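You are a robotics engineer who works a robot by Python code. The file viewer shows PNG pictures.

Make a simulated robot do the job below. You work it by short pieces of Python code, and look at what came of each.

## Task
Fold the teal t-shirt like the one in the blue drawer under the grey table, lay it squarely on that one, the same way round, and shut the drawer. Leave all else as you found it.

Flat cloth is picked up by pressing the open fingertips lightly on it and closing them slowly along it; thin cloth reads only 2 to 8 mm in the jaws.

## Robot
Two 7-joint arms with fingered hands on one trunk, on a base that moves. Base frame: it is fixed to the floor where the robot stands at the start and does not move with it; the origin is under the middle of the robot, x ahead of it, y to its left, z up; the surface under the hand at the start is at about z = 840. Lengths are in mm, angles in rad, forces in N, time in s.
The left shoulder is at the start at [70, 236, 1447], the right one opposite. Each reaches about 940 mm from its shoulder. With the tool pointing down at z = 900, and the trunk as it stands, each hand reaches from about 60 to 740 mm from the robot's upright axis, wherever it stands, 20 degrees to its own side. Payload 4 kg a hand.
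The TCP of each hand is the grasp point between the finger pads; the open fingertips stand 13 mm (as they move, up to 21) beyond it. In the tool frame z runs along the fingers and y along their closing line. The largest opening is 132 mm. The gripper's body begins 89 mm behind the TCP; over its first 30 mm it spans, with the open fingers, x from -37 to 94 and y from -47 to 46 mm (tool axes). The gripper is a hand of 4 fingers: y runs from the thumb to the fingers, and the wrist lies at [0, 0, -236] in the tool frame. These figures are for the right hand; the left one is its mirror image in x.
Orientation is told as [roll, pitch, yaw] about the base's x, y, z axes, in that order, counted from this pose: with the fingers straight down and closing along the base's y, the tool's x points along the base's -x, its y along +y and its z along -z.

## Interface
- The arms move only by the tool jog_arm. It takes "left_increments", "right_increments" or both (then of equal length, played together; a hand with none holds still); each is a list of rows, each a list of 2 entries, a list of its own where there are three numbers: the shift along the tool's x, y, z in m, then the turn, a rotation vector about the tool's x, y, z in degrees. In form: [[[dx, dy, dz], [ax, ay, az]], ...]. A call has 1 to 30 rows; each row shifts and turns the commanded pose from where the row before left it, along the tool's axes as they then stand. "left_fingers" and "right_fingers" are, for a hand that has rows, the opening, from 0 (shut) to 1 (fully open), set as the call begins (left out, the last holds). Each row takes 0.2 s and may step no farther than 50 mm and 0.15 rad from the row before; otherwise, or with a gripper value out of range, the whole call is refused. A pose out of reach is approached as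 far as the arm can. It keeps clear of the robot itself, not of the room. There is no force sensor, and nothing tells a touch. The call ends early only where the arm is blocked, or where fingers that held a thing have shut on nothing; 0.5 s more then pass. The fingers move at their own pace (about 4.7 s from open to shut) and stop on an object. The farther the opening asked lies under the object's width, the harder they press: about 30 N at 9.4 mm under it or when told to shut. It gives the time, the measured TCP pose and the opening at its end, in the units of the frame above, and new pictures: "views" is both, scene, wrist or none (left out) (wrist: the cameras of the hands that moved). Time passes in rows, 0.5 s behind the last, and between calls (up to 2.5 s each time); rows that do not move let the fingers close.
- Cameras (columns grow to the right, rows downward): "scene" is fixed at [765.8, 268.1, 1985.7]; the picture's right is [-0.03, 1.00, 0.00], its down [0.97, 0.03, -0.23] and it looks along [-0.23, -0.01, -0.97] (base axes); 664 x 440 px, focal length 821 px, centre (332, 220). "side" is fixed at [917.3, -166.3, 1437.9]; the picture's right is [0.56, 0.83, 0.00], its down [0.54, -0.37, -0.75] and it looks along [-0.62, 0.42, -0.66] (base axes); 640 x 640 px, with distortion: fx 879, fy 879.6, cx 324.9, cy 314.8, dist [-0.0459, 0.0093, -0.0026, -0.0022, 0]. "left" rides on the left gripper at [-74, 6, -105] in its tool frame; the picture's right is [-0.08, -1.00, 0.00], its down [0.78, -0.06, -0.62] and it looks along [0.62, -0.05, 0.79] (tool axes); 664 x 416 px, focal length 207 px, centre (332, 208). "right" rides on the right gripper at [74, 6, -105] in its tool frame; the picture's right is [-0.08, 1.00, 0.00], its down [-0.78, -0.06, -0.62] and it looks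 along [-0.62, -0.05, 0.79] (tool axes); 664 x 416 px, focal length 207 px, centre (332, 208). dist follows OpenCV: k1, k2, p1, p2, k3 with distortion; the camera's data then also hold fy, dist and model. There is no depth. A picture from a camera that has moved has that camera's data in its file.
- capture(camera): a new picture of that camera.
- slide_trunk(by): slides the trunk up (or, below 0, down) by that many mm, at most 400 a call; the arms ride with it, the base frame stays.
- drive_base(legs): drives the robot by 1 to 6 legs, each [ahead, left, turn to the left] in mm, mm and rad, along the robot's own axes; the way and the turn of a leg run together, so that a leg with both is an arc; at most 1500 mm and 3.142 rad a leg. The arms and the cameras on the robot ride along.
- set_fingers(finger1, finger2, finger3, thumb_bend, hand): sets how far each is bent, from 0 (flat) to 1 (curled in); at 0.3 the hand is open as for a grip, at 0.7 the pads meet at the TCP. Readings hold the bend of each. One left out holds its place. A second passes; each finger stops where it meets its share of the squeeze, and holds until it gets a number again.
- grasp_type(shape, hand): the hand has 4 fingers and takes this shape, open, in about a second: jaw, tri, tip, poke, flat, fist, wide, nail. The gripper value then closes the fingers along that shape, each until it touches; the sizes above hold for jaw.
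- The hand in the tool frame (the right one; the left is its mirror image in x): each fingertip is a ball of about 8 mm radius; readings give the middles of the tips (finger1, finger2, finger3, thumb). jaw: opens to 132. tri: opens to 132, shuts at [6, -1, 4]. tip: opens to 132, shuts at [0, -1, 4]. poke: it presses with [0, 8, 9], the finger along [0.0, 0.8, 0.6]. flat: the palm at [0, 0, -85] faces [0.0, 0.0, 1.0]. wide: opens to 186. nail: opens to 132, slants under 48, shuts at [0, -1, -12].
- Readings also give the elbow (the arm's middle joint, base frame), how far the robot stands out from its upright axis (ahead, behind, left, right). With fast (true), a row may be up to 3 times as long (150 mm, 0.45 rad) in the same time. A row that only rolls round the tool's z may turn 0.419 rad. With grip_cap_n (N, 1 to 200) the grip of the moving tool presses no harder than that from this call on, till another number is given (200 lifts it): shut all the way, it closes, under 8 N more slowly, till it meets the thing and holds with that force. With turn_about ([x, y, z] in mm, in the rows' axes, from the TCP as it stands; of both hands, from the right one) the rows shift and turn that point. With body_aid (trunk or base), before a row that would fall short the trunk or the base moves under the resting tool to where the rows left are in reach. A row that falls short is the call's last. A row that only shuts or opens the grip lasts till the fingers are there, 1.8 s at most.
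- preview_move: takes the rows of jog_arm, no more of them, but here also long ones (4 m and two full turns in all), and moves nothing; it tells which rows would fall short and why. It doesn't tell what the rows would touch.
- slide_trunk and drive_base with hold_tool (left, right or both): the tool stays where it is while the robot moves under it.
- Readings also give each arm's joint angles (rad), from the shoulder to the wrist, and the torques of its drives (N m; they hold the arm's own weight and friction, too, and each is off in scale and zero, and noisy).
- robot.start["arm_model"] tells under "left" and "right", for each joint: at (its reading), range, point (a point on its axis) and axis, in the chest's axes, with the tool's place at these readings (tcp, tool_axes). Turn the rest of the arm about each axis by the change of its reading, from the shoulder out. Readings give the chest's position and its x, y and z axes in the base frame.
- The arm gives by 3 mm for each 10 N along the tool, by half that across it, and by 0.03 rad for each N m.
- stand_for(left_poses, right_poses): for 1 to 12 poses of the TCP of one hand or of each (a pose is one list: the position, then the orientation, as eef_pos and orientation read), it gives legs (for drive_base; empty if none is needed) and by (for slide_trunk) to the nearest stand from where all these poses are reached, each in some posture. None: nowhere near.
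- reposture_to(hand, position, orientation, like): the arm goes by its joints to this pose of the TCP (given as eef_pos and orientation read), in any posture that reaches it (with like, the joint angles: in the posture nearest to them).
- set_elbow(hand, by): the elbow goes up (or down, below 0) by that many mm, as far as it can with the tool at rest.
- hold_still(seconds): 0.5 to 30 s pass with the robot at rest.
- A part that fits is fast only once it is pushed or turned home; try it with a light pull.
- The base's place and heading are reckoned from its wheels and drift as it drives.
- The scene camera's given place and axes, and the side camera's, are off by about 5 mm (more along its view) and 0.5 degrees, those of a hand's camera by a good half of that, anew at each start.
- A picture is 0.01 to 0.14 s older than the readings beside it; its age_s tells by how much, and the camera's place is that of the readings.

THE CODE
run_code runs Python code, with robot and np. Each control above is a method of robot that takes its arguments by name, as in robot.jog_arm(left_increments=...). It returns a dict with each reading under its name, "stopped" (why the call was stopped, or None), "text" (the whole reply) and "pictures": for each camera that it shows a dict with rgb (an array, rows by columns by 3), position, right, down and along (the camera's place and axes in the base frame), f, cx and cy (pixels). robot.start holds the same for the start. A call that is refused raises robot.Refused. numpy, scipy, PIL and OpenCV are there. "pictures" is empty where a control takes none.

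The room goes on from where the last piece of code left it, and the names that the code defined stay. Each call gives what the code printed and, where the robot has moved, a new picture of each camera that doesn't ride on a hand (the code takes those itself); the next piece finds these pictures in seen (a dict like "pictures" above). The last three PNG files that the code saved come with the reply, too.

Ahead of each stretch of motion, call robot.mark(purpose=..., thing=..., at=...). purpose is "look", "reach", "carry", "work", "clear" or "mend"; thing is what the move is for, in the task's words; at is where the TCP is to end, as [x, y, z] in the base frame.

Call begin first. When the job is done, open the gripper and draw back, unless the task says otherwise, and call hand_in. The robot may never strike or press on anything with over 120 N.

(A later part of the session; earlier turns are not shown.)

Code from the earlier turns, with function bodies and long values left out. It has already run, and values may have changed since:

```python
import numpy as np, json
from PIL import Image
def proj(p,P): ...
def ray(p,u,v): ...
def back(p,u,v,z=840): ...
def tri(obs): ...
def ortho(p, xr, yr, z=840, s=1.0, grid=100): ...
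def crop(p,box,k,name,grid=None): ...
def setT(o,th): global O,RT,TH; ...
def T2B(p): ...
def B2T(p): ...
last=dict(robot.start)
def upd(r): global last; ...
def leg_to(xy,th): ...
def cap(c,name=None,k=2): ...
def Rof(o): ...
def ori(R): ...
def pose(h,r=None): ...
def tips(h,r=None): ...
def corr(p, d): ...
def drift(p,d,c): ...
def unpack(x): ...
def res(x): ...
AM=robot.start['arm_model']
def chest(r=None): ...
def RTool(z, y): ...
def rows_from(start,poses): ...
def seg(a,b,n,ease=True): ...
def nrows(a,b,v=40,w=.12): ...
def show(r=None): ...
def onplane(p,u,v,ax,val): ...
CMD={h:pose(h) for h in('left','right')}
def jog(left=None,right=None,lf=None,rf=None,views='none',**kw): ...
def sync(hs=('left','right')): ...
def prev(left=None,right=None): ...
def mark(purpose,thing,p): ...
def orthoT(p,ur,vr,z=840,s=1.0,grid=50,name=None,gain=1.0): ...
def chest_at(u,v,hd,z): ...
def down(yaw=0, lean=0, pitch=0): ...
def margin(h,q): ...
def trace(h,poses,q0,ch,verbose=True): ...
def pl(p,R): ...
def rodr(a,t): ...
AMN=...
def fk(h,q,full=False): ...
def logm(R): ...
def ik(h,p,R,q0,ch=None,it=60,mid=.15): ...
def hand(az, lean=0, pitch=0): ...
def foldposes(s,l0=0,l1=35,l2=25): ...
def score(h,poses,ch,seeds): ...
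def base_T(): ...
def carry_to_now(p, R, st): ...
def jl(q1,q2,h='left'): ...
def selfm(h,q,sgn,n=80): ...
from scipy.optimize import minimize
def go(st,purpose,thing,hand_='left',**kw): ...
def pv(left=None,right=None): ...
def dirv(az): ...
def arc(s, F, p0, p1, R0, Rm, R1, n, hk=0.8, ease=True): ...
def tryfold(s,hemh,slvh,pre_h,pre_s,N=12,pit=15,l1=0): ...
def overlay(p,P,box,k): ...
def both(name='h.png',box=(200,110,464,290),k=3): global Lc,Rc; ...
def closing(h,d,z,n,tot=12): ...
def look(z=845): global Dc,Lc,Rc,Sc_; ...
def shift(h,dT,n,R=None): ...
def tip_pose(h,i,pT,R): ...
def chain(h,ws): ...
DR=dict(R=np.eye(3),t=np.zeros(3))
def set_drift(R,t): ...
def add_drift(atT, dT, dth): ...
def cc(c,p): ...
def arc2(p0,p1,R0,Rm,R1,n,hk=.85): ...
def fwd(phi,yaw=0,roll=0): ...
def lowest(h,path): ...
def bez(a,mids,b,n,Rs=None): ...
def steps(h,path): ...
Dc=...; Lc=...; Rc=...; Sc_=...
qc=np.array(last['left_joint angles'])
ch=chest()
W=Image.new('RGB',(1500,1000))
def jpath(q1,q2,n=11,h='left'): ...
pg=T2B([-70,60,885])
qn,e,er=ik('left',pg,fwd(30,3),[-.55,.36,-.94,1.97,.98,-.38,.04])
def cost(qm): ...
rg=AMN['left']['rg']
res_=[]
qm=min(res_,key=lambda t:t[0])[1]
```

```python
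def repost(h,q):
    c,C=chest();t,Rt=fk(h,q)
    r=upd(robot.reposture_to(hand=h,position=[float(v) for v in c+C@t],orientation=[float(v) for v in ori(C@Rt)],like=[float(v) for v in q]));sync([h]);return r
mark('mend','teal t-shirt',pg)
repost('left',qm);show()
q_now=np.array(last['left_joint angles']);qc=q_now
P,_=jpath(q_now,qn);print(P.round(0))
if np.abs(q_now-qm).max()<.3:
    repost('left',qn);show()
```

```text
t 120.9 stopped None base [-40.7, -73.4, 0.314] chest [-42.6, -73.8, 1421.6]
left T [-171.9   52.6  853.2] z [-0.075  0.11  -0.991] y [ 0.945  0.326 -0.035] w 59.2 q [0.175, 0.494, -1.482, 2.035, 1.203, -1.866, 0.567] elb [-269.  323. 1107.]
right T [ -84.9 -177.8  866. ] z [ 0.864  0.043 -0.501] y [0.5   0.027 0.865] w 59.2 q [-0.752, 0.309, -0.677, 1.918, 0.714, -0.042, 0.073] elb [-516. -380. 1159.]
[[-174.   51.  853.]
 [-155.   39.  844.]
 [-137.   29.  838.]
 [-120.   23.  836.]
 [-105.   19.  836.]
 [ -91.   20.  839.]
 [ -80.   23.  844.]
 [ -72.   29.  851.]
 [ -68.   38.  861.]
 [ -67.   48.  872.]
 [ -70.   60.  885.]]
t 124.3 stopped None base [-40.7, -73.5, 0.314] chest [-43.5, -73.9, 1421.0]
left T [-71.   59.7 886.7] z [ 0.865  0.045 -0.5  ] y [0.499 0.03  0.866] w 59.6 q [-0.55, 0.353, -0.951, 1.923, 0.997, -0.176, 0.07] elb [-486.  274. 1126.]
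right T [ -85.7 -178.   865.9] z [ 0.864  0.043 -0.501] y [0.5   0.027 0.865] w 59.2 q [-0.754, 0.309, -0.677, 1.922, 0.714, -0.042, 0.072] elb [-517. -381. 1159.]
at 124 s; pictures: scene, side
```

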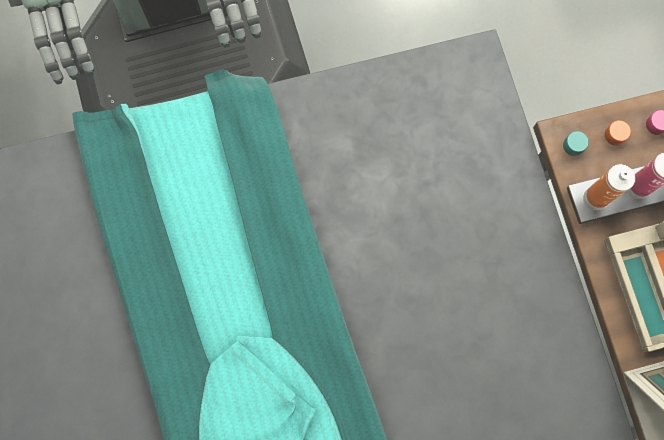

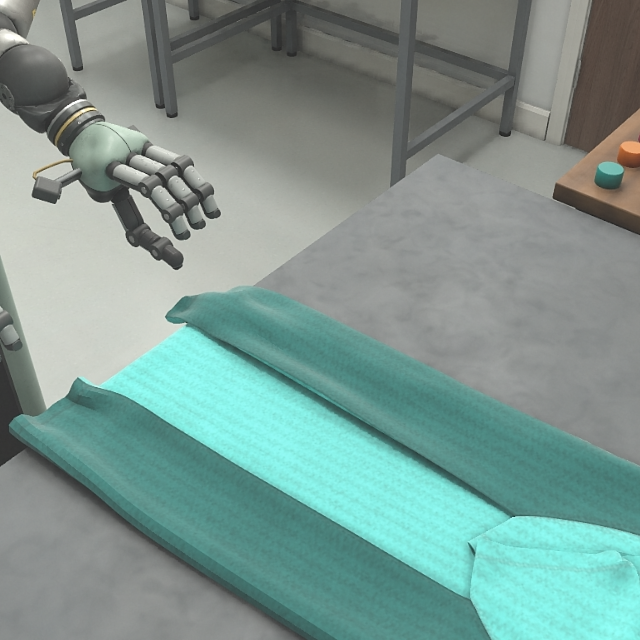

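```python
R30=fwd(30,3)
pL=chain('left',[(tip_pose('left',1,[-22,60,882],R30),3,False),(tip_pose('left',1,[5,61,872],R30),2,False),(tip_pose('left',1,[6,61,854],R30),3,True),(tip_pose('left',1,[19,62,854],R30),3,True)])
pR=chain('right',[(tip_pose('right',1,[-22,-174,882],R30),3,False),(tip_pose('right',1,[13,-173,872],R30),2,False),(tip_pose('right',1,[15,-173,853],R30),3,True),(tip_pose('right',1,[8,-173.5,853],R30),3,True)])
print([B2T(p+R@np.array(last['right_fingertips'][3])).round(0).tolist() for p,R in pR])
t=pv(left=pL,right=pR);print(t)
if 'every row' in t:
    mark('reach','teal t-shirt',pR[-1][0])
    jog(left=pL,right=pR);print(B2T(tips('left')),B2T(tips('right')));both('b.png',box=(200,40,464,290));Sc_=cc('scene',cap('scene'))
```

```text
[[-88.0, -178.0, 825.0], [-75.0, -178.0, 821.0], [-62.0, -177.0, 816.0], [-44.0, -176.0, 811.0], [-27.0, -176.0, 806.0], [-26.0, -176.0, 801.0], [-25.0, -176.0, 793.0], [-25.0, -176.0, 787.0], [-27.0, -176.0, 787.0], [-30.0, -176.0, 787.0], [-32.0, -176.0, 787.0]]
every row is in reach
left err(T) [ 0.7 -0.2 -0.9] rot [ 0.005 -0.002  0.001]
right err(T) [-0.1  0.2  0.6] rot [-0.002  0.001 -0.002]
[[ 22.574  39.522 854.595]
 [ 19.674  61.706 853.148]
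 [ 20.312  84.969 854.139]
 [-18.948  60.651 788.384]] [[   6.445 -150.359  854.317]
 [   7.968 -173.313  853.579]
 [   8.241 -196.729  854.04 ]
 [ -31.926 -176.173  788.104]]
at 128 s; pictures: scene, side, b.png
```

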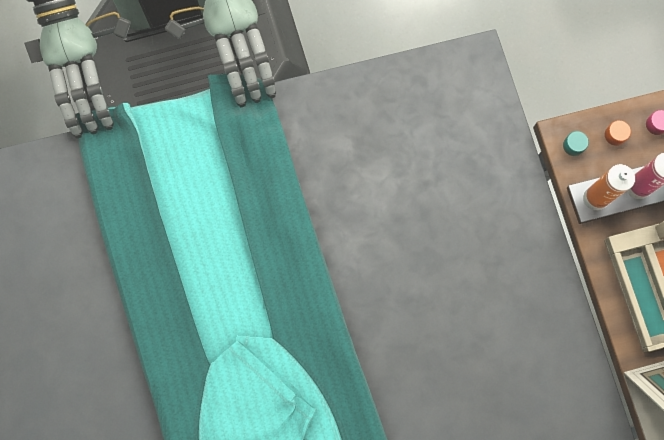

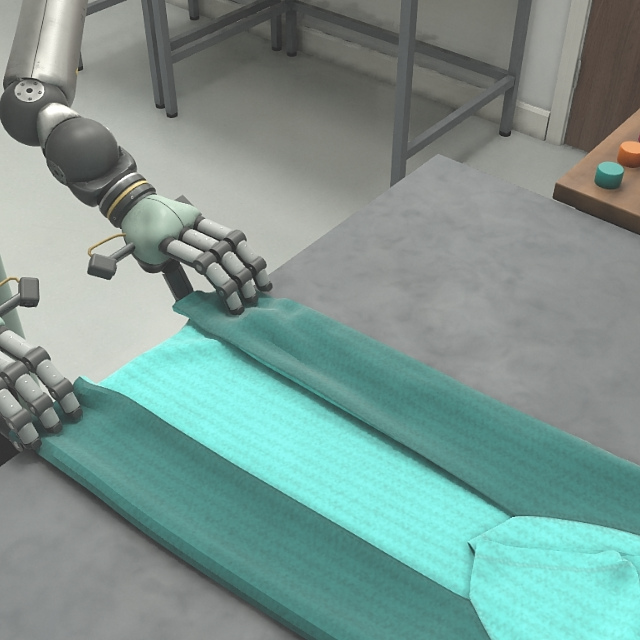

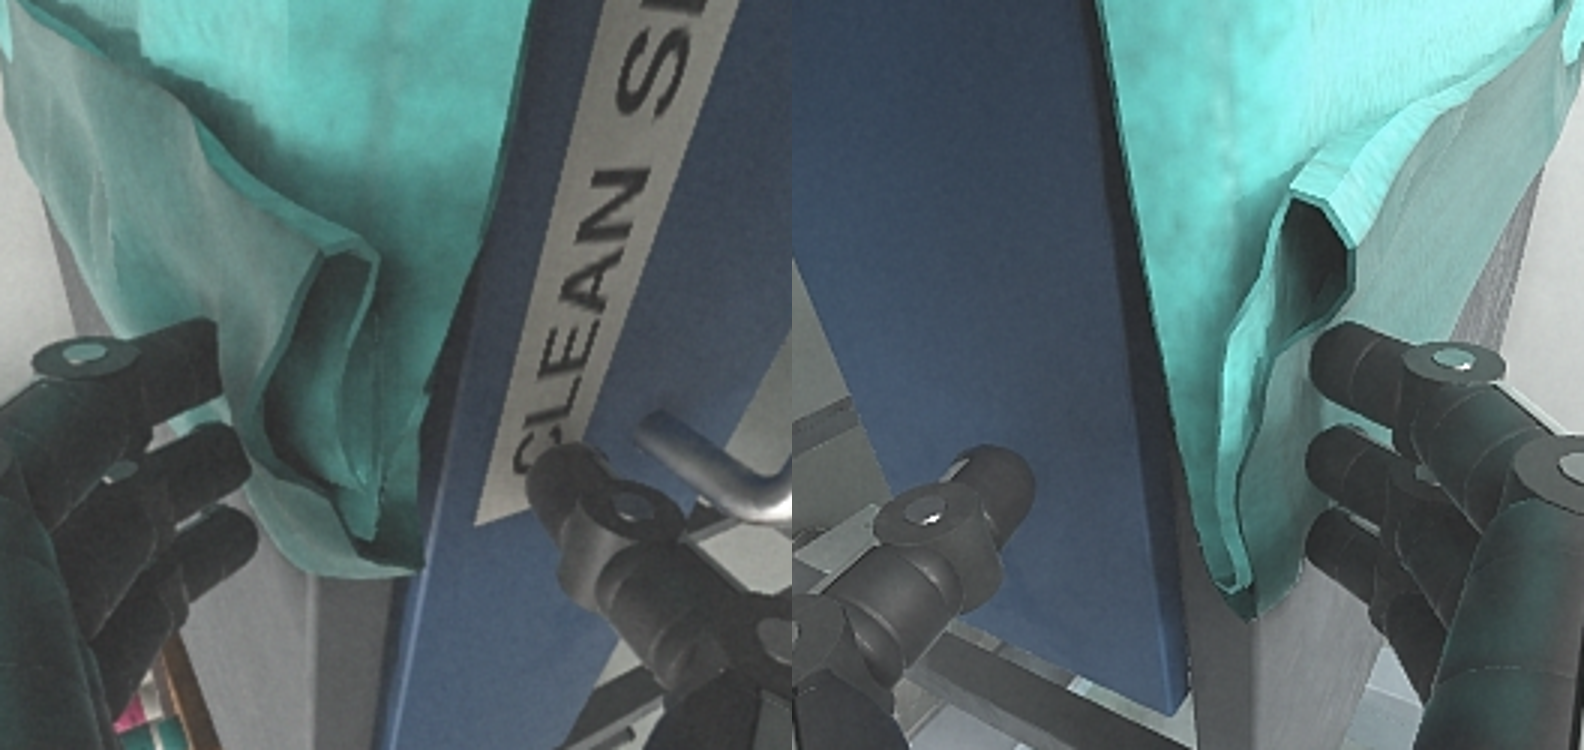

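```python
for px in[(341,230),(339,200),(340,172),(349,150),(361,118),(370,75),(376,42)]:
    print(px,[onplane(Lc,*px,0,u).round(0) for u in(-5,-10,-20,-30)])
print('table top edge',onplane(Lc,304,250,2,840),'bottom',onplane(Lc,329,250,2,813),'drawer top',onplane(Lc,338,245,2,809))
for px in[(349,246),(340,230),(328,170),(315,100)]:
    print(px,[onplane(Rc,*px,0,u).round(0) for u in(-10,-20,-30)])
crop(Lc,(250,90,400,260),7,'a.png',10)
```

```text
(341, 230) [array([ -5.,  90., 810.]), array([-10.,  84., 814.]), array([-20.,  70., 822.]), array([-30.,  56., 831.])]
(339, 200) [array([ -5.,  60., 816.]), array([-10.,  55., 820.]), array([-20.,  45., 828.]), array([-30.,  35., 835.])]
(340, 172) [array([ -5.,  39., 819.]), array([-10.,  35., 822.]), array([-20.,  28., 829.]), array([-30.,  20., 837.])]
(349, 150) [array([ -5.,  26., 815.]), array([-10.,  23., 819.]), array([-20.,  17., 826.]), array([-30.,  12., 834.])]
(361, 118) [array([ -5.,  10., 811.]), array([-10.,   8., 815.]), array([-20.,   4., 823.]), array([-30.,   0., 831.])]
(370, 75) [array([ -5.,  -8., 810.]), array([-10.,  -9., 814.]), array([-20., -11., 823.]), array([-30., -12., 831.])]
(376, 42) [array([ -5., -20., 810.]), array([-10., -20., 814.]), array([-20., -20., 823.]), array([-30., -20., 831.])]
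table top edge [ -5.572  96.751 840.   ] bottom [  2.04  120.816 813.   ] drawer top [ -3.709 109.755 809.   ]
(349, 246) [array([ -10., -214.,  838.]), array([ -20., -202.,  843.]), array([ -30., -191.,  848.])]
(340, 230) [array([ -10., -201.,  831.]), array([ -20., -191.,  837.]), array([ -30., -180.,  842.])]
(328, 170) [array([ -10., -155.,  825.]), array([ -20., -149.,  831.]), array([ -30., -143.,  837.])]
(315, 100) [array([ -10., -116.,  820.]), array([ -20., -115.,  827.]), array([ -30., -113.,  833.])]
at 128 s; pictures: a.png
```

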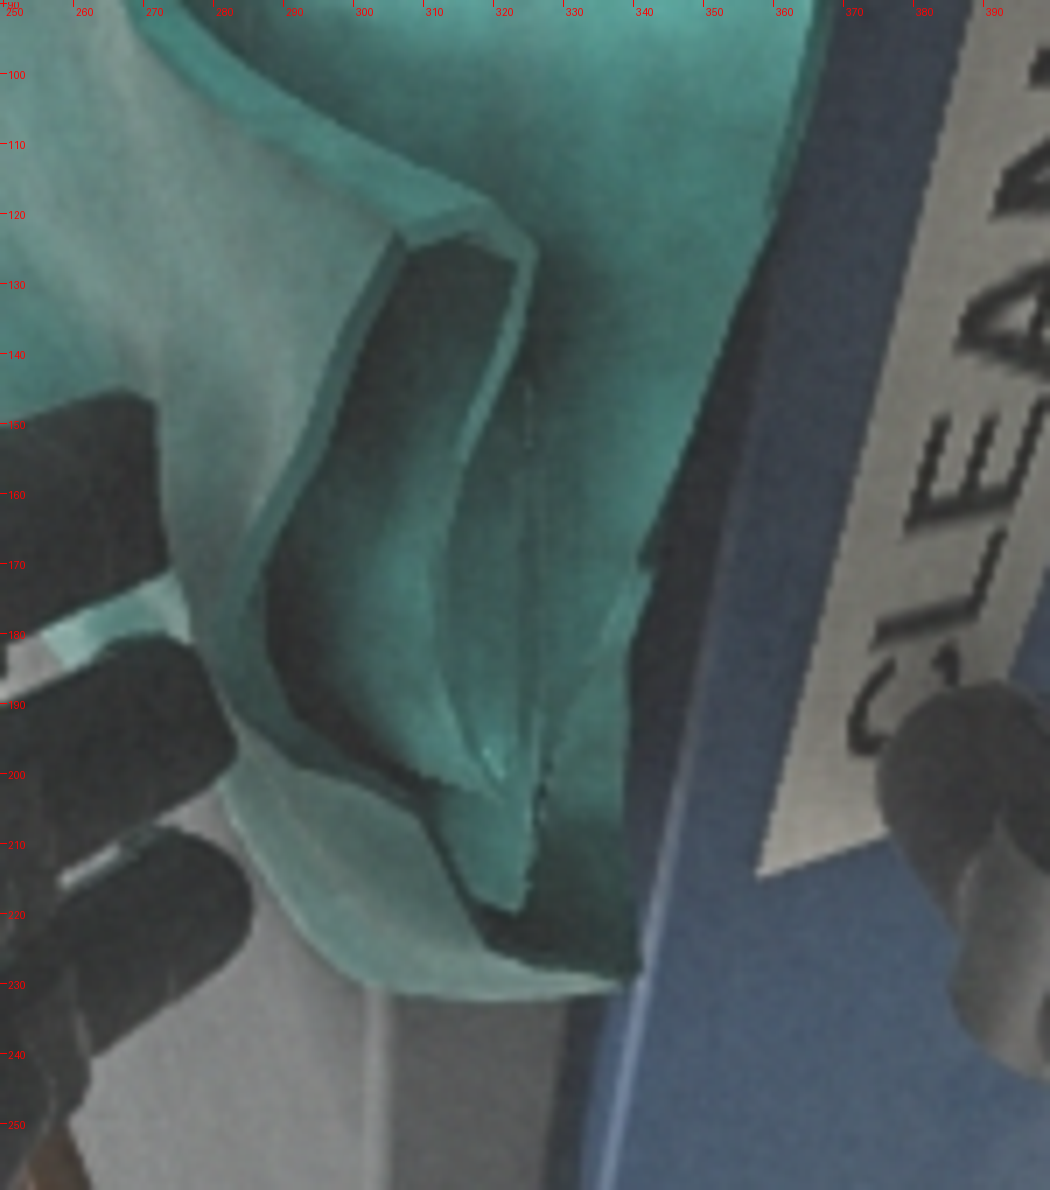

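```python
def clamp_path(v,w0,fz,tu,phis,yaw=3,wend=2):
    out=[]
    for k,(z,u,ph) in enumerate(zip(fz,tu,phis),1):
        w=max(wend,w0-5.6*k);R=fwd(ph,yaw);th=np.array([0,-(w/2+9),4.]);fi=np.array([0,w/2+7,5.])
        p=T2B([u,v,0])-R@th;p[2]=z-(R@fi)[2];out.append((p,R))
    return out
fz=[857,863,867,868,867,865,863,861,859,857,856,856,856]
phis=[27,22,17,13,10,10,10,10,10,10,10,10,10]
pL=clamp_path(63,59,fz,[-19,-19,-19,-18,-17,-15,-14,-14,-14,-14,-14,-14,-14],phis)
pR=clamp_path(-175,59,fz,[-27,-22,-19,-17,-15,-13,-12,-12,-12,-12,-12,-12,-12],phis)
print([B2T(p).round(0).tolist() for p,R in pL])
t=pv(left=pL,right=pR);print(t)
if 'every row' in t:
    mark('work','teal t-shirt',pR[-1][0])
    jog(left=pL,right=pR,lf=0,rf=0);show();print(B2T(tips('left')),B2T(tips('right')));both('b.png',box=(200,40,464,290))
```

```text
[[-6.0, 64.0, 829.0], [-10.0, 63.0, 836.0], [-14.0, 63.0, 842.0], [-16.0, 63.0, 844.0], [-17.0, 63.0, 846.0], [-15.0, 63.0, 846.0], [-15.0, 63.0, 847.0], [-15.0, 63.0, 848.0], [-16.0, 63.0, 849.0], [-16.0, 63.0, 849.0], [-16.0, 63.0, 849.0], [-16.0, 63.0, 849.0], [-16.0, 63.0, 849.0]]
every row is in reach
left err(T) [ 0.8 -0.5  0.8] rot [ 0.    -0.002 -0.004]
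right err(T) [-0.4 -0.   1.6] rot [-0.     0.    -0.003]
t 130.8 stopped None base [-40.7, -73.4, 0.314] chest [-43.5, -74.2, 1421.1]
left T [-15.4  62.4 849.8] z [ 0.984  0.048 -0.172] y [0.172 0.008 0.985] w 0.0 q [-0.394, 0.213, -0.892, 1.429, 0.983, 0.293, 0.344] elb [-439.  229. 1095.]
right T [ -14.6 -175.1  850.6] z [ 0.984  0.049 -0.174] y [0.174 0.009 0.985] w 0.0 q [-0.545, 0.195, -0.632, 1.529, 0.702, 0.398, 0.229] elb [-461. -341. 1114.]
[[ -9.268  39.595 849.022]
 [ -6.44   62.76  858.888]
 [-19.79   84.735 839.813]
 [-12.779  62.951 844.765]] [[ -13.57  -152.551  844.332]
 [  -3.421 -174.373  862.231]
 [ -16.844 -198.371  839.93 ]
 [ -11.766 -174.789  846.545]]
at 131 s; pictures: scene, side, b.png
```

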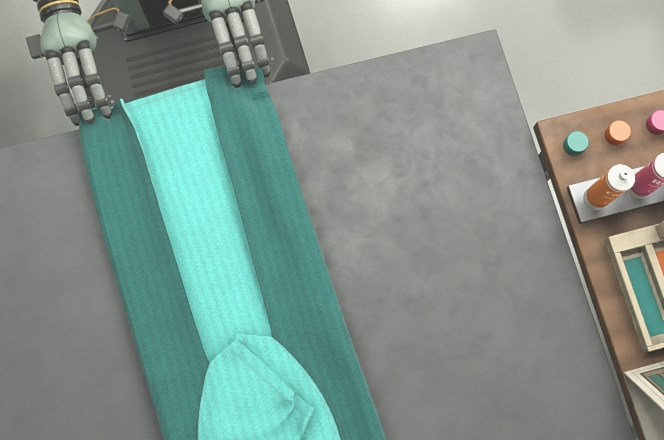

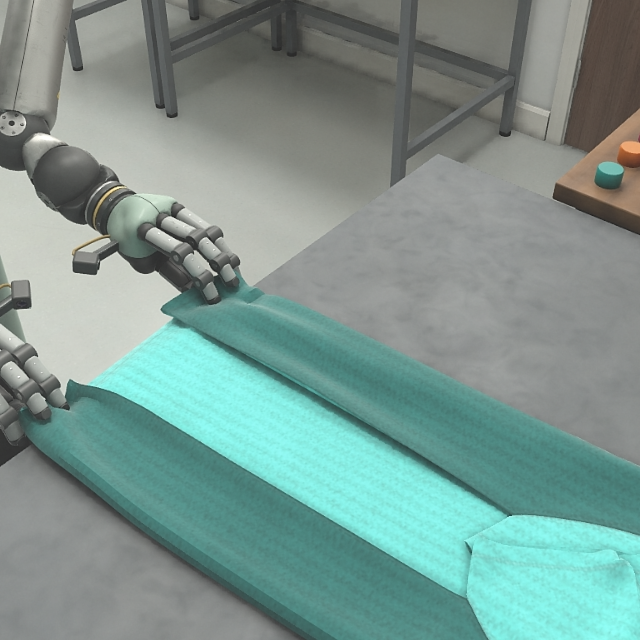

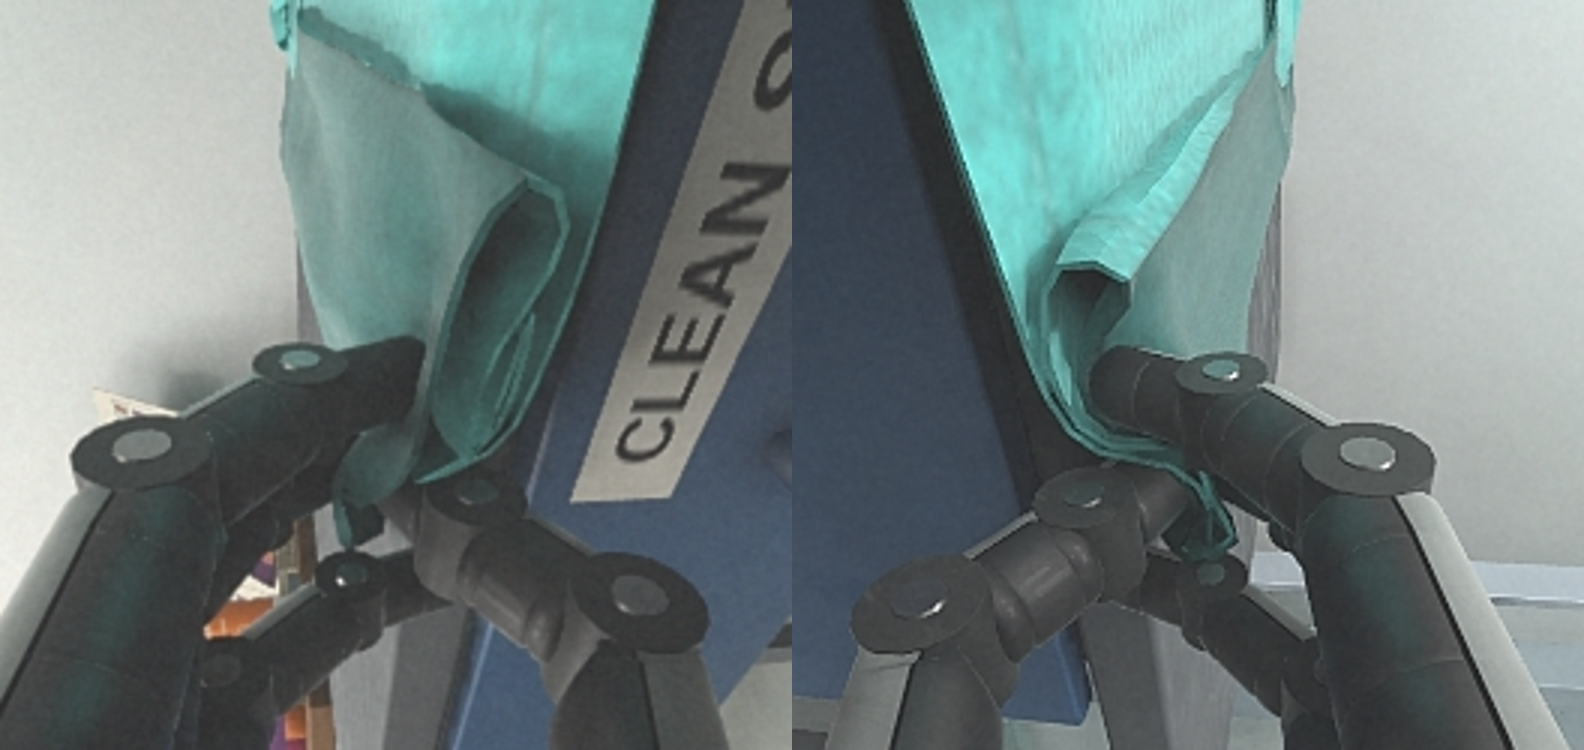

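```python
AX=dirv(3.7)
def hempath(h,du,dz,phs,side):
    p0=B2T(CMD[h][0]);nrm=dirv(93.7)
    return [(T2B(p0+AX*a+nrm*side*min(k,3)*.5+[0,0,b]),fwd(ph,3.5)) for k,(a,b,ph) in enumerate(zip(du,dz,phs),1)]
du=[1,6,16,30,48,68,90,112,134,156,176,192,200];dz=[8,24,45,69,95,121,147,172,197,221,241,255,262];phs=np.linspace(12,35,13)
pL=hempath('left',du,dz,phs,1);pR=hempath('right',du,dz,phs,-1)
t=pv(left=pL,right=pR);print(t)
if 'every row' in t:
    mark('work','teal t-shirt',pR[-1][0])
    jog(left=pL,right=pR);show();look(850)
```

```text
every row is in reach
left err(T) [ 1.1 -1.1 -0.7] rot [ 0.003 -0.002 -0.002]
right err(T) [0.2 0.1 1. ] rot [-0.004 -0.002  0.003]
t 134.2 stopped None base [-40.7, -73.5, 0.314] chest [-40.7, -73.2, 1421.1]
left T [ 184.4   76.2 1110.3] z [ 0.819  0.05  -0.572] y [0.571 0.031 0.82 ] w 0.0 q [0.103, -0.056, -0.637, 2.138, 1.304, -1.028, -0.829] elb [-262.  148. 1080.]
right T [ 185.7 -163.6 1112. ] z [ 0.819  0.05  -0.572] y [0.571 0.04  0.82 ] w 0.0 q [0.033, -0.019, -0.55, 2.211, 1.126, -1.098, -0.764] elb [-270. -263. 1075.]
at 135 s; pictures: scene, side, h.png, o.png
```

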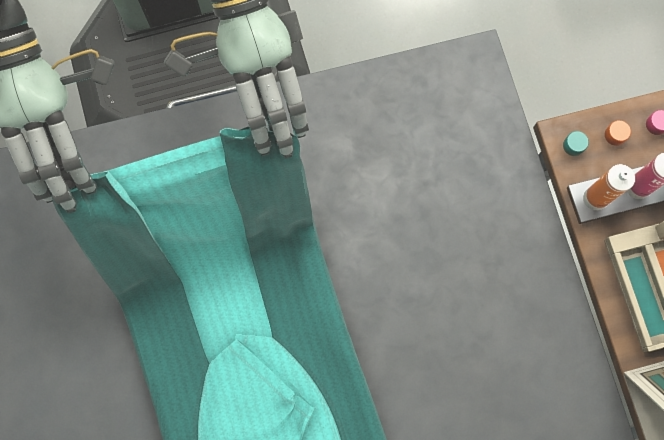

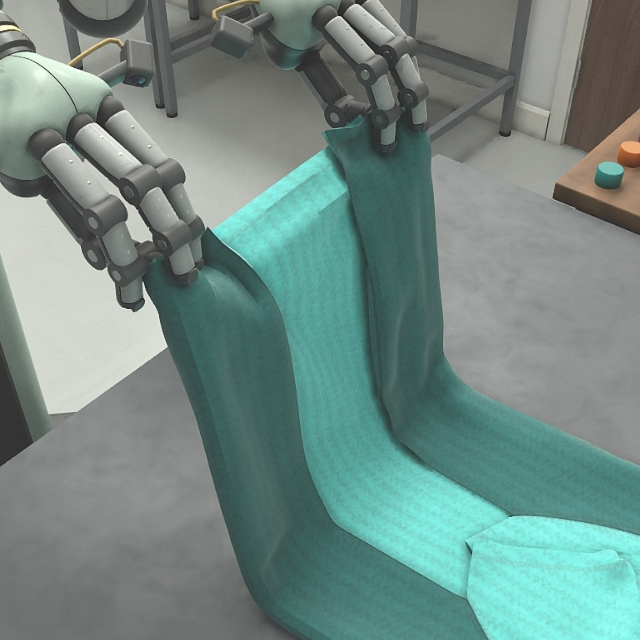

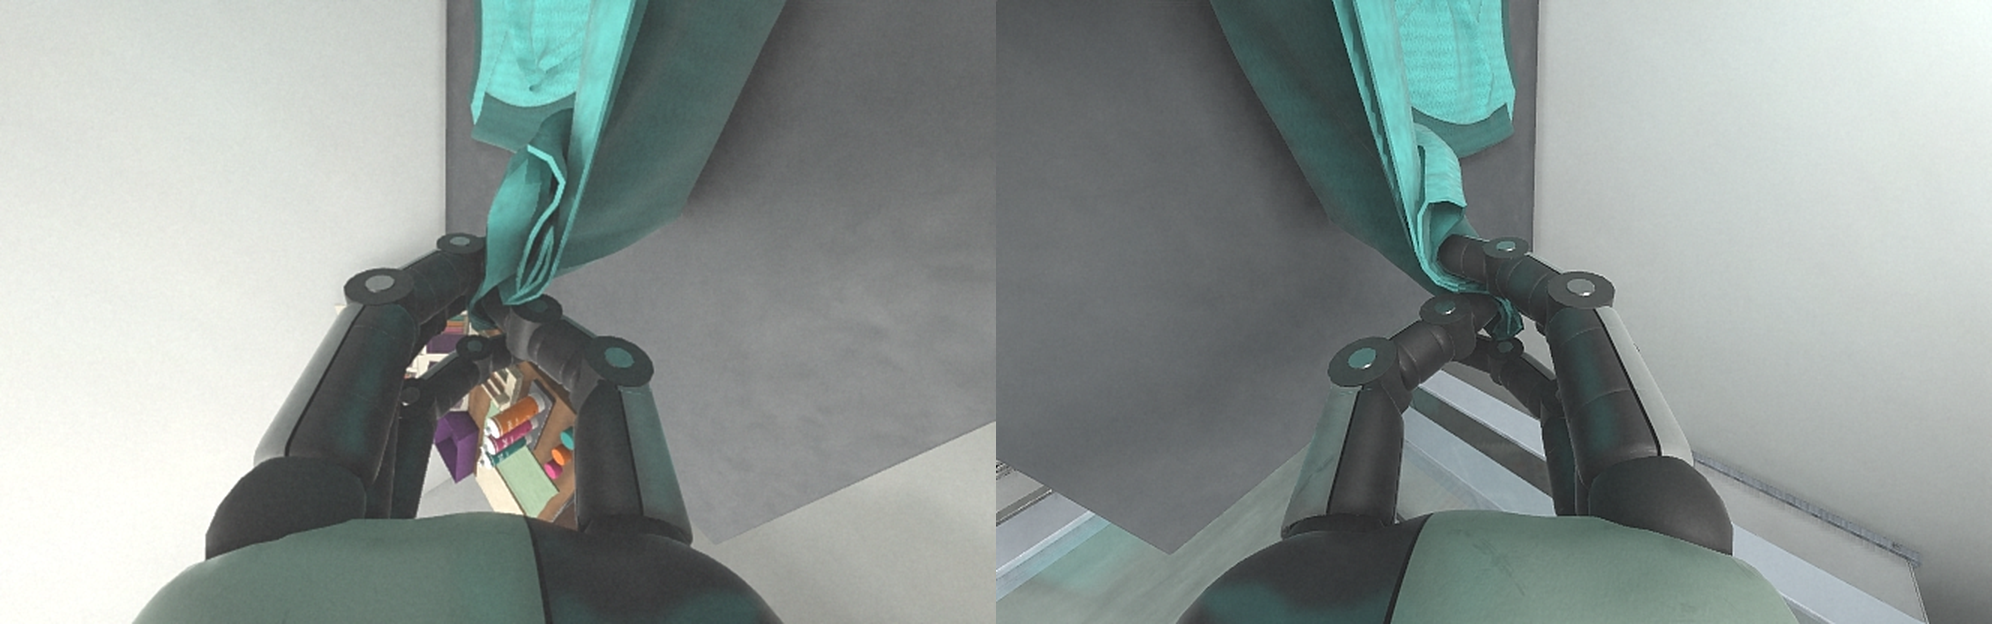

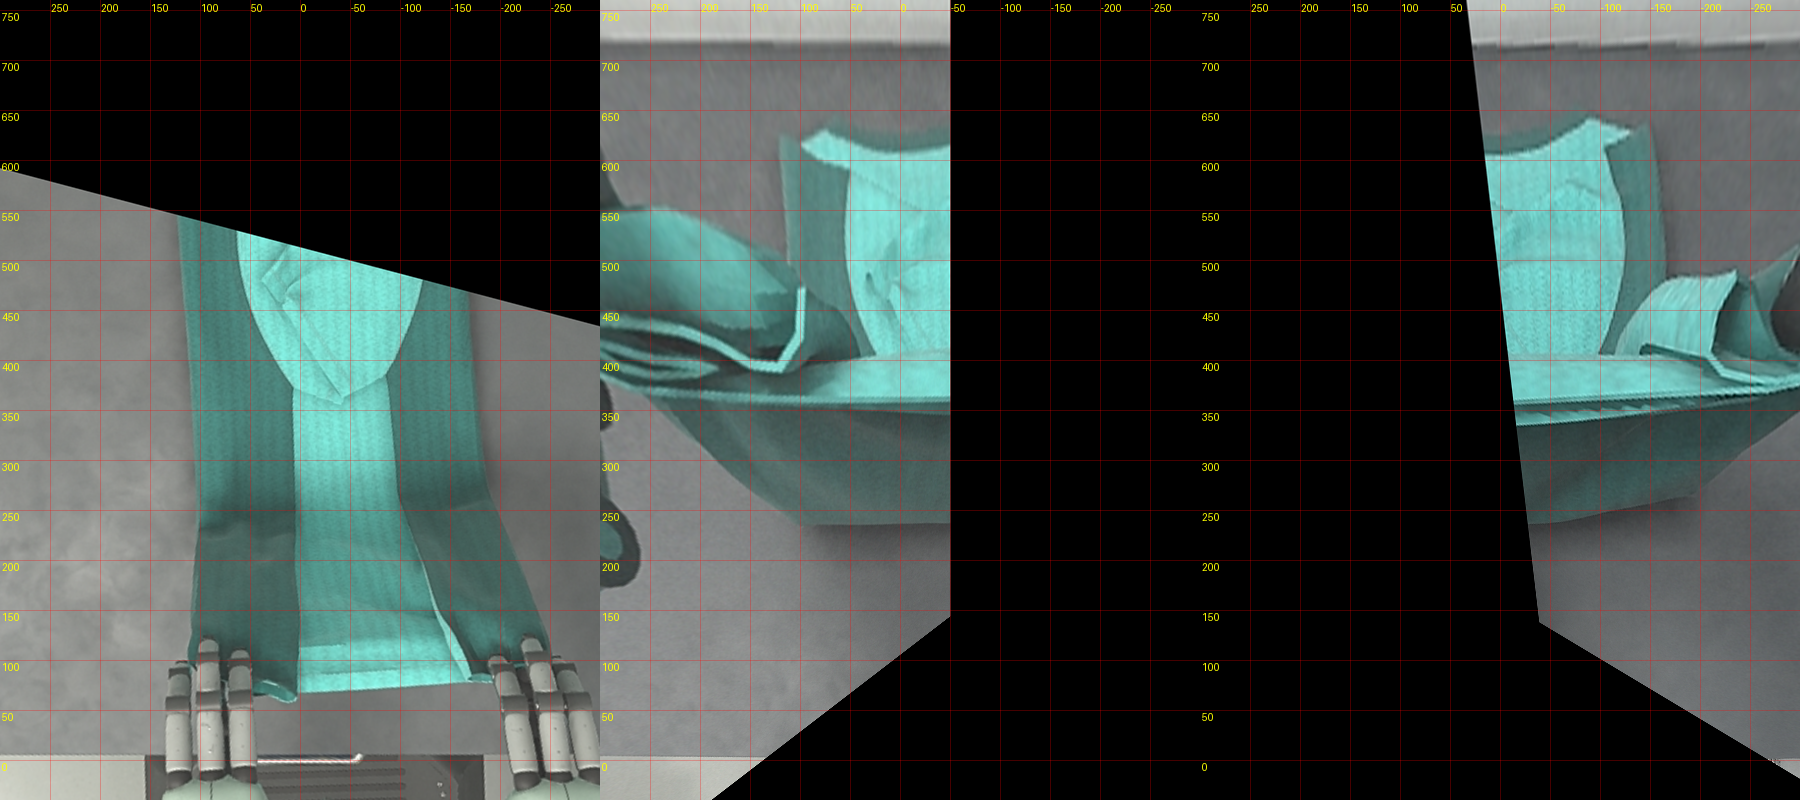

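```python
show()
```

```text
t 134.2 stopped None base [-40.7, -73.5, 0.314] chest [-40.7, -73.2, 1421.1]
left T [ 184.4   76.2 1110.3] z [ 0.819  0.05  -0.572] y [0.571 0.031 0.82 ] w 0.0 q [0.103, -0.056, -0.637, 2.138, 1.304, -1.028, -0.829] elb [-262.  148. 1080.]
right T [ 185.7 -163.6 1112. ] z [ 0.819  0.05  -0.572] y [0.571 0.04  0.82 ] w 0.0 q [0.033, -0.019, -0.55, 2.211, 1.126, -1.098, -0.764] elb [-270. -263. 1075.]
at 135 s; pictures: none, as the robot has not moved
```

```python
look()
W=Image.new('RGB',(1328+880,880));W.paste(Image.fromarray(Sc_['rgb']).resize((1328,880),Image.LANCZOS),(0,0));W.paste(Image.fromarray(Dc['rgb']).resize((880,880),Image.LANCZOS),(1328,0));W.save('s.png')
print(base_T(),AX,DR)
```

```text
(np.float64(-382.38181190438075), np.float64(-54.04694000250581), np.float64(0.03600000000000003)) [0.998 0.065 0.   ] {'R': array([[ 1.   , -0.014,  0.   ],
       [ 0.014,  1.   ,  0.   ],
       [ 0.   ,  0.   ,  1.   ]]), 't': array([-6.57 , -2.572,  0.   ])}
at 135 s; pictures: h.png, o.png
```

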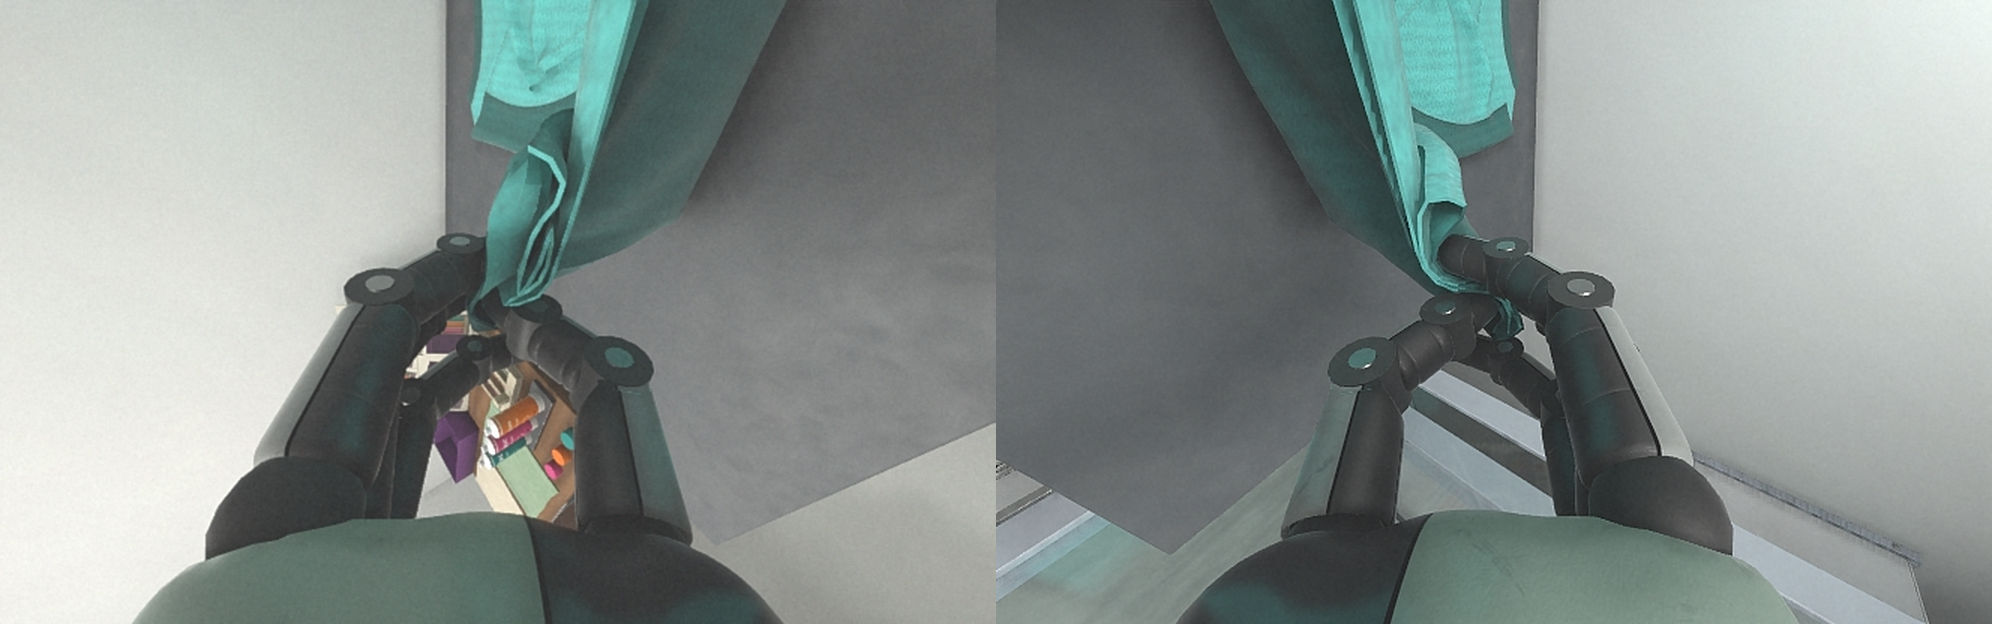

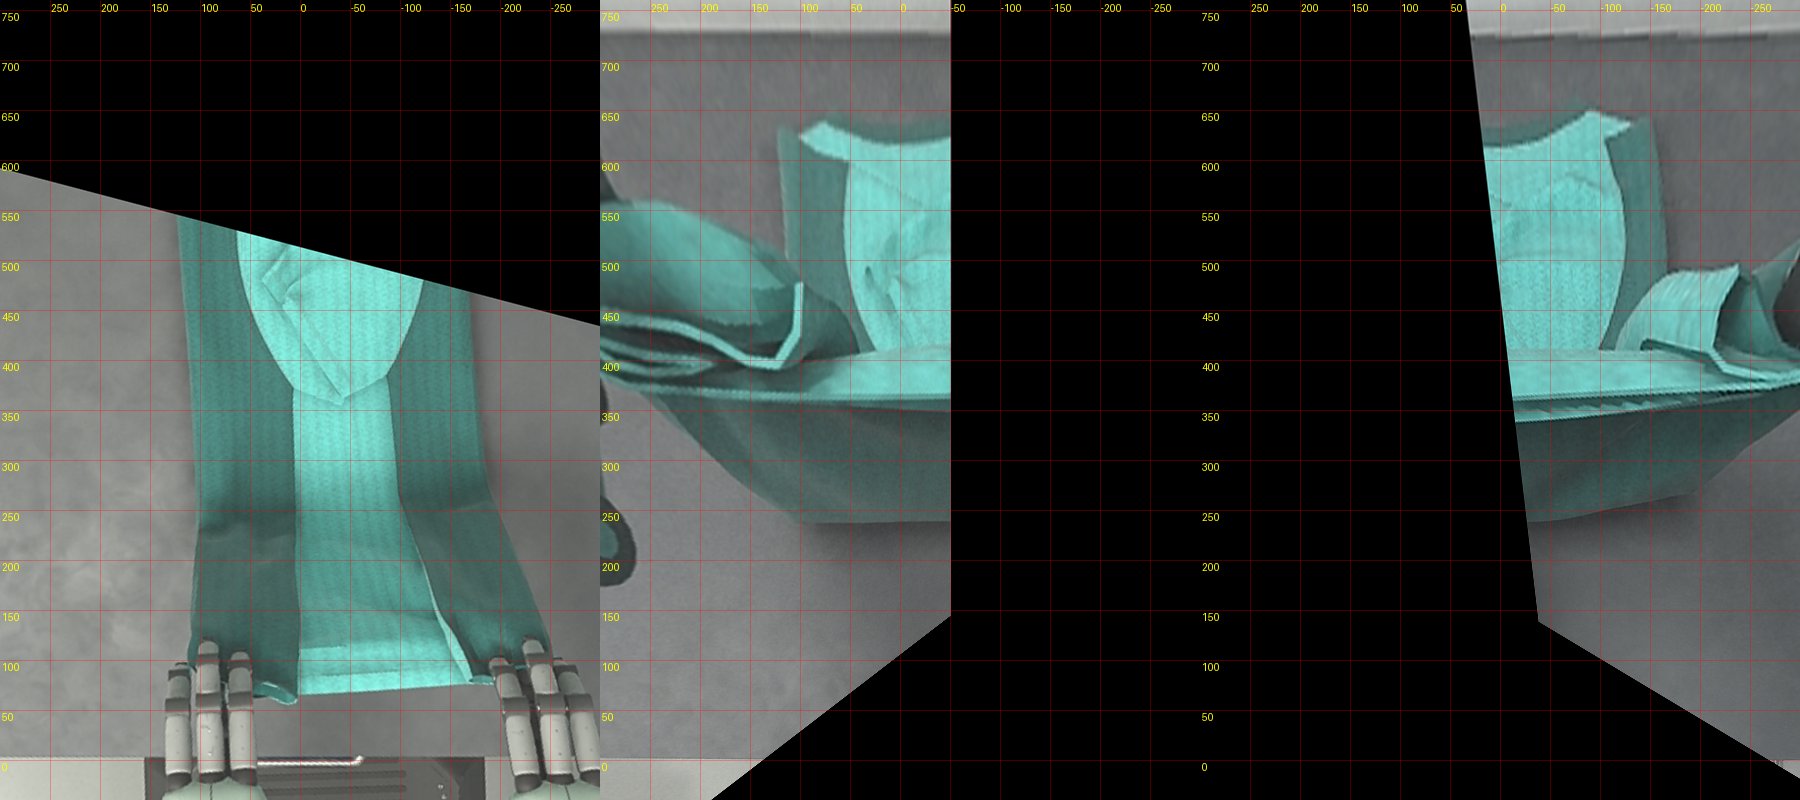

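View s.png

```text
The path s.png is not an absolute path, it should start with `/`. Maybe you meant /s.png?
```

```python
import os;print(os.getcwd())
W=Image.new('RGB',(1328+880,880));W.paste(Image.fromarray(Sc_['rgb']).resize((1328,880),Image.LANCZOS),(0,0));W.paste(Image.fromarray(Dc['rgb']).resize((880,880),Image.LANCZOS),(1328,0));W.save('s2.png')
print(last['text'])
```

```text
/workdir/runs/start0
time: 134.2
left_eef_pos: [468.6, 207.3, 1110.3]
left_orientation: [0.962, 0.003, -1.234]
left_grip_width: 0.0
left_shape: jaw
left_bend: [0.75, 0.66, 0.79, 0.7]
left_fingertips: [[-22.5, -4.1, 1.6], [0.3, 12.0, 8.0], [23.4, -12.3, -2.1], [0.1, -3.1, 2.0]]
left_joint angles: [0.103, -0.056, -0.637, 2.138, 1.304, -1.028, -0.829]
left_joint torques: [9.99, -4.16, 0.6, 6.43, -0.8, 0.82, 0.07]
left_elbow: [20.0, 154.0, 1080.2]
right_eef_pos: [535.6, -23.0, 1112.0]
right_orientation: [0.962, -0.004, -1.229]
right_grip_width: 0.0
right_shape: jaw
right_bend: [0.76, 0.65, 0.79, 0.7]
right_fingertips: [[23.1, -7.9, 0.6], [0.0, 14.2, 8.5], [-23.7, -11.5, -2.3], [-0.3, -2.1, 2.1]]
right_joint angles: [0.033, -0.019, -0.55, 2.211, 1.126, -1.098, -0.764]
right_joint torques: [7.67, -2.97, 0.59, 8.95, -0.85, 0.74, -0.01]
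right_elbow: [125.0, -243.0, 1075.0]
left joints allow a turn about the tool's z of: [2.269, -0.349]
right joints allow a turn about the tool's z of: [0.349, -6.283]
trunk travel left (down, up): [-901.0, 39.0]
robot x, y, heading: [-40.7, -73.5, 0.314]
stands out: [600.0, 290.0, 300.0, 300.0]
chest position: [-40.7, -73.2, 1421.1]
chest axes: [[0.9516, 0.3074, -0.0019], [-0.3074, 0.9516, 0.0], [0.0018, 0.0005, 1.0]]
at 135 s; pictures: none, as the robot has not moved
```

```python
print(np.array(AM['left']['range']))
u0,v0,hd0=base_T()
for d,zt in((235,1346),(250,1346),(235,1310)):
    st=(u0+d*AX[0],v0+d*AX[1],hd0);ch=chest_at(*st,zt);print(d,zt,st)
    for h,pe in(('left',(595,104,872)),('right',(614,-133,872))):
        p0=B2T(CMD[h][0])+AX*d+[0,0,zt-1421]
        ps=[(T2B(p0+(np.array(pe)-p0)*s),fwd(35+45*s,3.5)) for s in(.33,.66,1)]+[(T2B(np.array(pe)+AX*40+[0,0,8]),fwd(72,3.5))]
        trace(h,ps,last[h+'_joint angles'],ch)
```

```text
[[-1.152  2.967]
 [-0.401  2.566]
 [-2.566  2.566]
 [ 0.035  2.513]
 [-1.466  1.466]
 [-2.007  2.007]
 [-3.002  3.002]]
235 1346 (np.float64(-147.8716416104187), np.float64(-38.88184756306069), np.float64(0.03600000000000003))
   left [476.  96. 982.] [ 0.33  0.21 -0.62  1.86  0.53 -1.44  0.15] err 0.0 0.0 m 0.57 elb [  45.  255. 1031.]
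   left [535. 100. 928.] [ 0.56  0.06 -0.28  1.37 -0.74 -1.45  1.02] err 0.0 0.0 m 0.46 elb [ 121.  217. 1070.]
   left [595. 104. 872.] [ 0.99 -0.07 -0.26  0.46 -0.45 -1.24  0.68] err 0.0 0.0 m 0.33 elb [ 218.  177. 1184.]
   left [635. 107. 880.] [ 1.02 -0.09 -0.28  0.41 -0.24 -1.1   0.51] err 0.0 0.0 m 0.31 elb [ 221.  169. 1192.]
   right [ 484. -143.  982.] [ 0.27  0.17 -0.48  1.9   0.3  -1.42  0.19] err 0.0 0.0 m 0.57 elb [  46. -314. 1021.]
   right [ 548. -138.  928.] [ 0.61  0.09 -0.27  1.33 -0.91 -1.4   1.14] err 0.0 0.0 m 0.49 elb [ 151. -288. 1079.]
   right [ 614. -133.  872.] [ 1.02 -0.11 -0.18  0.38 -0.19 -1.23  0.35] err 0.1 0.0 m 0.29 elb [ 235. -218. 1194.]
   right [ 654. -130.  880.] [ 1.11 -0.15 -0.14  0.21 -0.01 -1.01  0.18] err 2.0 0.0 m 0.17 elb [ 246. -207. 1223.]
250 1346 (np.float64(-132.902907336336), np.float64(-37.913862939266316), np.float64(0.03600000000000003))
   left [486.  97. 982.] [ 0.33  0.2  -0.65  1.87  0.66 -1.44  0.04] err 0.0 0.0 m 0.56 elb [  60.  254. 1030.]
   left [540. 100. 928.] [ 0.57  0.07 -0.28  1.39 -0.89 -1.45  1.18] err 0.0 0.0 m 0.47 elb [ 136.  222. 1070.]
   left [595. 104. 872.] [ 0.99 -0.02 -0.35  0.51 -0.74 -1.21  0.99] err 0.0 0.0 m 0.38 elb [ 231.  192. 1181.]
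   left [635. 107. 880.] [ 0.99 -0.01 -0.43  0.51 -0.56 -1.09  0.88] err 0.0 0.0 m 0.39 elb [ 232.  191. 1182.]
   right [ 494. -143.  982.] [ 0.26  0.15 -0.51  1.9   0.53 -1.42 -0.01] err 0.0 0.0 m 0.55 elb [  60. -306. 1020.]
   right [ 553. -138.  928.] [ 0.57  0.07 -0.24  1.38 -0.91 -1.43  1.11] err 0.0 0.0 m 0.48 elb [ 155. -283. 1071.]
   right [ 614. -133.  872.] [ 0.99 -0.04 -0.28  0.48 -0.57 -1.23  0.74] err 0.0 0.0 m 0.36 elb [ 247. -238. 1182.]
   right [ 654. -130.  880.] [ 1.   -0.06 -0.32  0.45 -0.37 -1.1   0.59] err 0.0 0.0 m 0.34 elb [ 248. -232. 1186.]
235 1310 (np.float64(-147.8716416104187), np.float64(-38.88184756306069), np.float64(0.03600000000000003))
   left [476.  96. 958.] [ 0.35  0.22 -0.63  1.88  0.52 -1.48  0.16] err 0.0 0.0 m 0.53 elb [ 51. 258. 998.]
   left [535. 100. 916.] [ 0.59  0.02 -0.21  1.39 -0.89 -1.51  1.11] err 0.0 0.0 m 0.43 elb [ 129.  207. 1040.]
   left [595. 104. 872.] [ 1.04 -0.03 -0.29  0.49 -0.72 -1.28  0.94] err 0.0 0.0 m 0.37 elb [ 226.  187. 1163.]
   left [635. 107. 880.] [ 1.05 -0.03 -0.36  0.49 -0.53 -1.15  0.81] err 0.0 0.0 m 0.37 elb [ 226.  186. 1164.]
   right [ 484. -143.  958.] [ 0.29  0.16 -0.5   1.91  0.4  -1.45  0.1 ] err 0.0 0.0 m 0.55 elb [  53. -311.  987.]
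   right [ 548. -138.  916.] [ 0.6   0.03 -0.18  1.37 -0.91 -1.49  1.05] err 0.0 0.0 m 0.43 elb [ 148. -269. 1041.]
   right [ 614. -133.  872.] [ 1.05 -0.06 -0.23  0.46 -0.52 -1.3   0.68] err 0.0 0.0 m 0.34 elb [ 241. -234. 1164.]
   right [ 654. -130.  880.] [ 1.06 -0.08 -0.25  0.43 -0.31 -1.16  0.5 ] err 0.0 0.0 m 0.32 elb [ 242. -227. 1169.]
at 135 s; pictures: none, as the robot has not moved
```

```python
d=245;st=(u0+d*AX[0],v0+d*AX[1],hd0)
go(st,'work','teal t-shirt (fold the hem up to the collar)')
look()
```

```text
[244.89996652769526, 7.000456751796191, 0.0]
t 137.3 stopped None base [190.5, 10.2, 0.313] chest [193.9, 10.8, 1420.8]
left T [ 432.6   92.6 1109.4] z [ 0.818  0.052 -0.574] y [0.573 0.032 0.819] w 0.0 q [0.103, -0.056, -0.639, 2.136, 1.304, -1.026, -0.829] elb [ -13.  165. 1080.]
right T [ 434.  -146.7 1111.3] z [ 0.815  0.052 -0.577] y [0.576 0.035 0.817] w 0.0 q [0.038, -0.023, -0.55, 2.21, 1.143, -1.105, -0.777] elb [ -20. -244. 1076.]
(np.float64(-137.08841124233552), np.float64(-37.00940521459289), np.float64(0.03500000000000003))
at 138 s; pictures: scene, side, h.png, o.png
```

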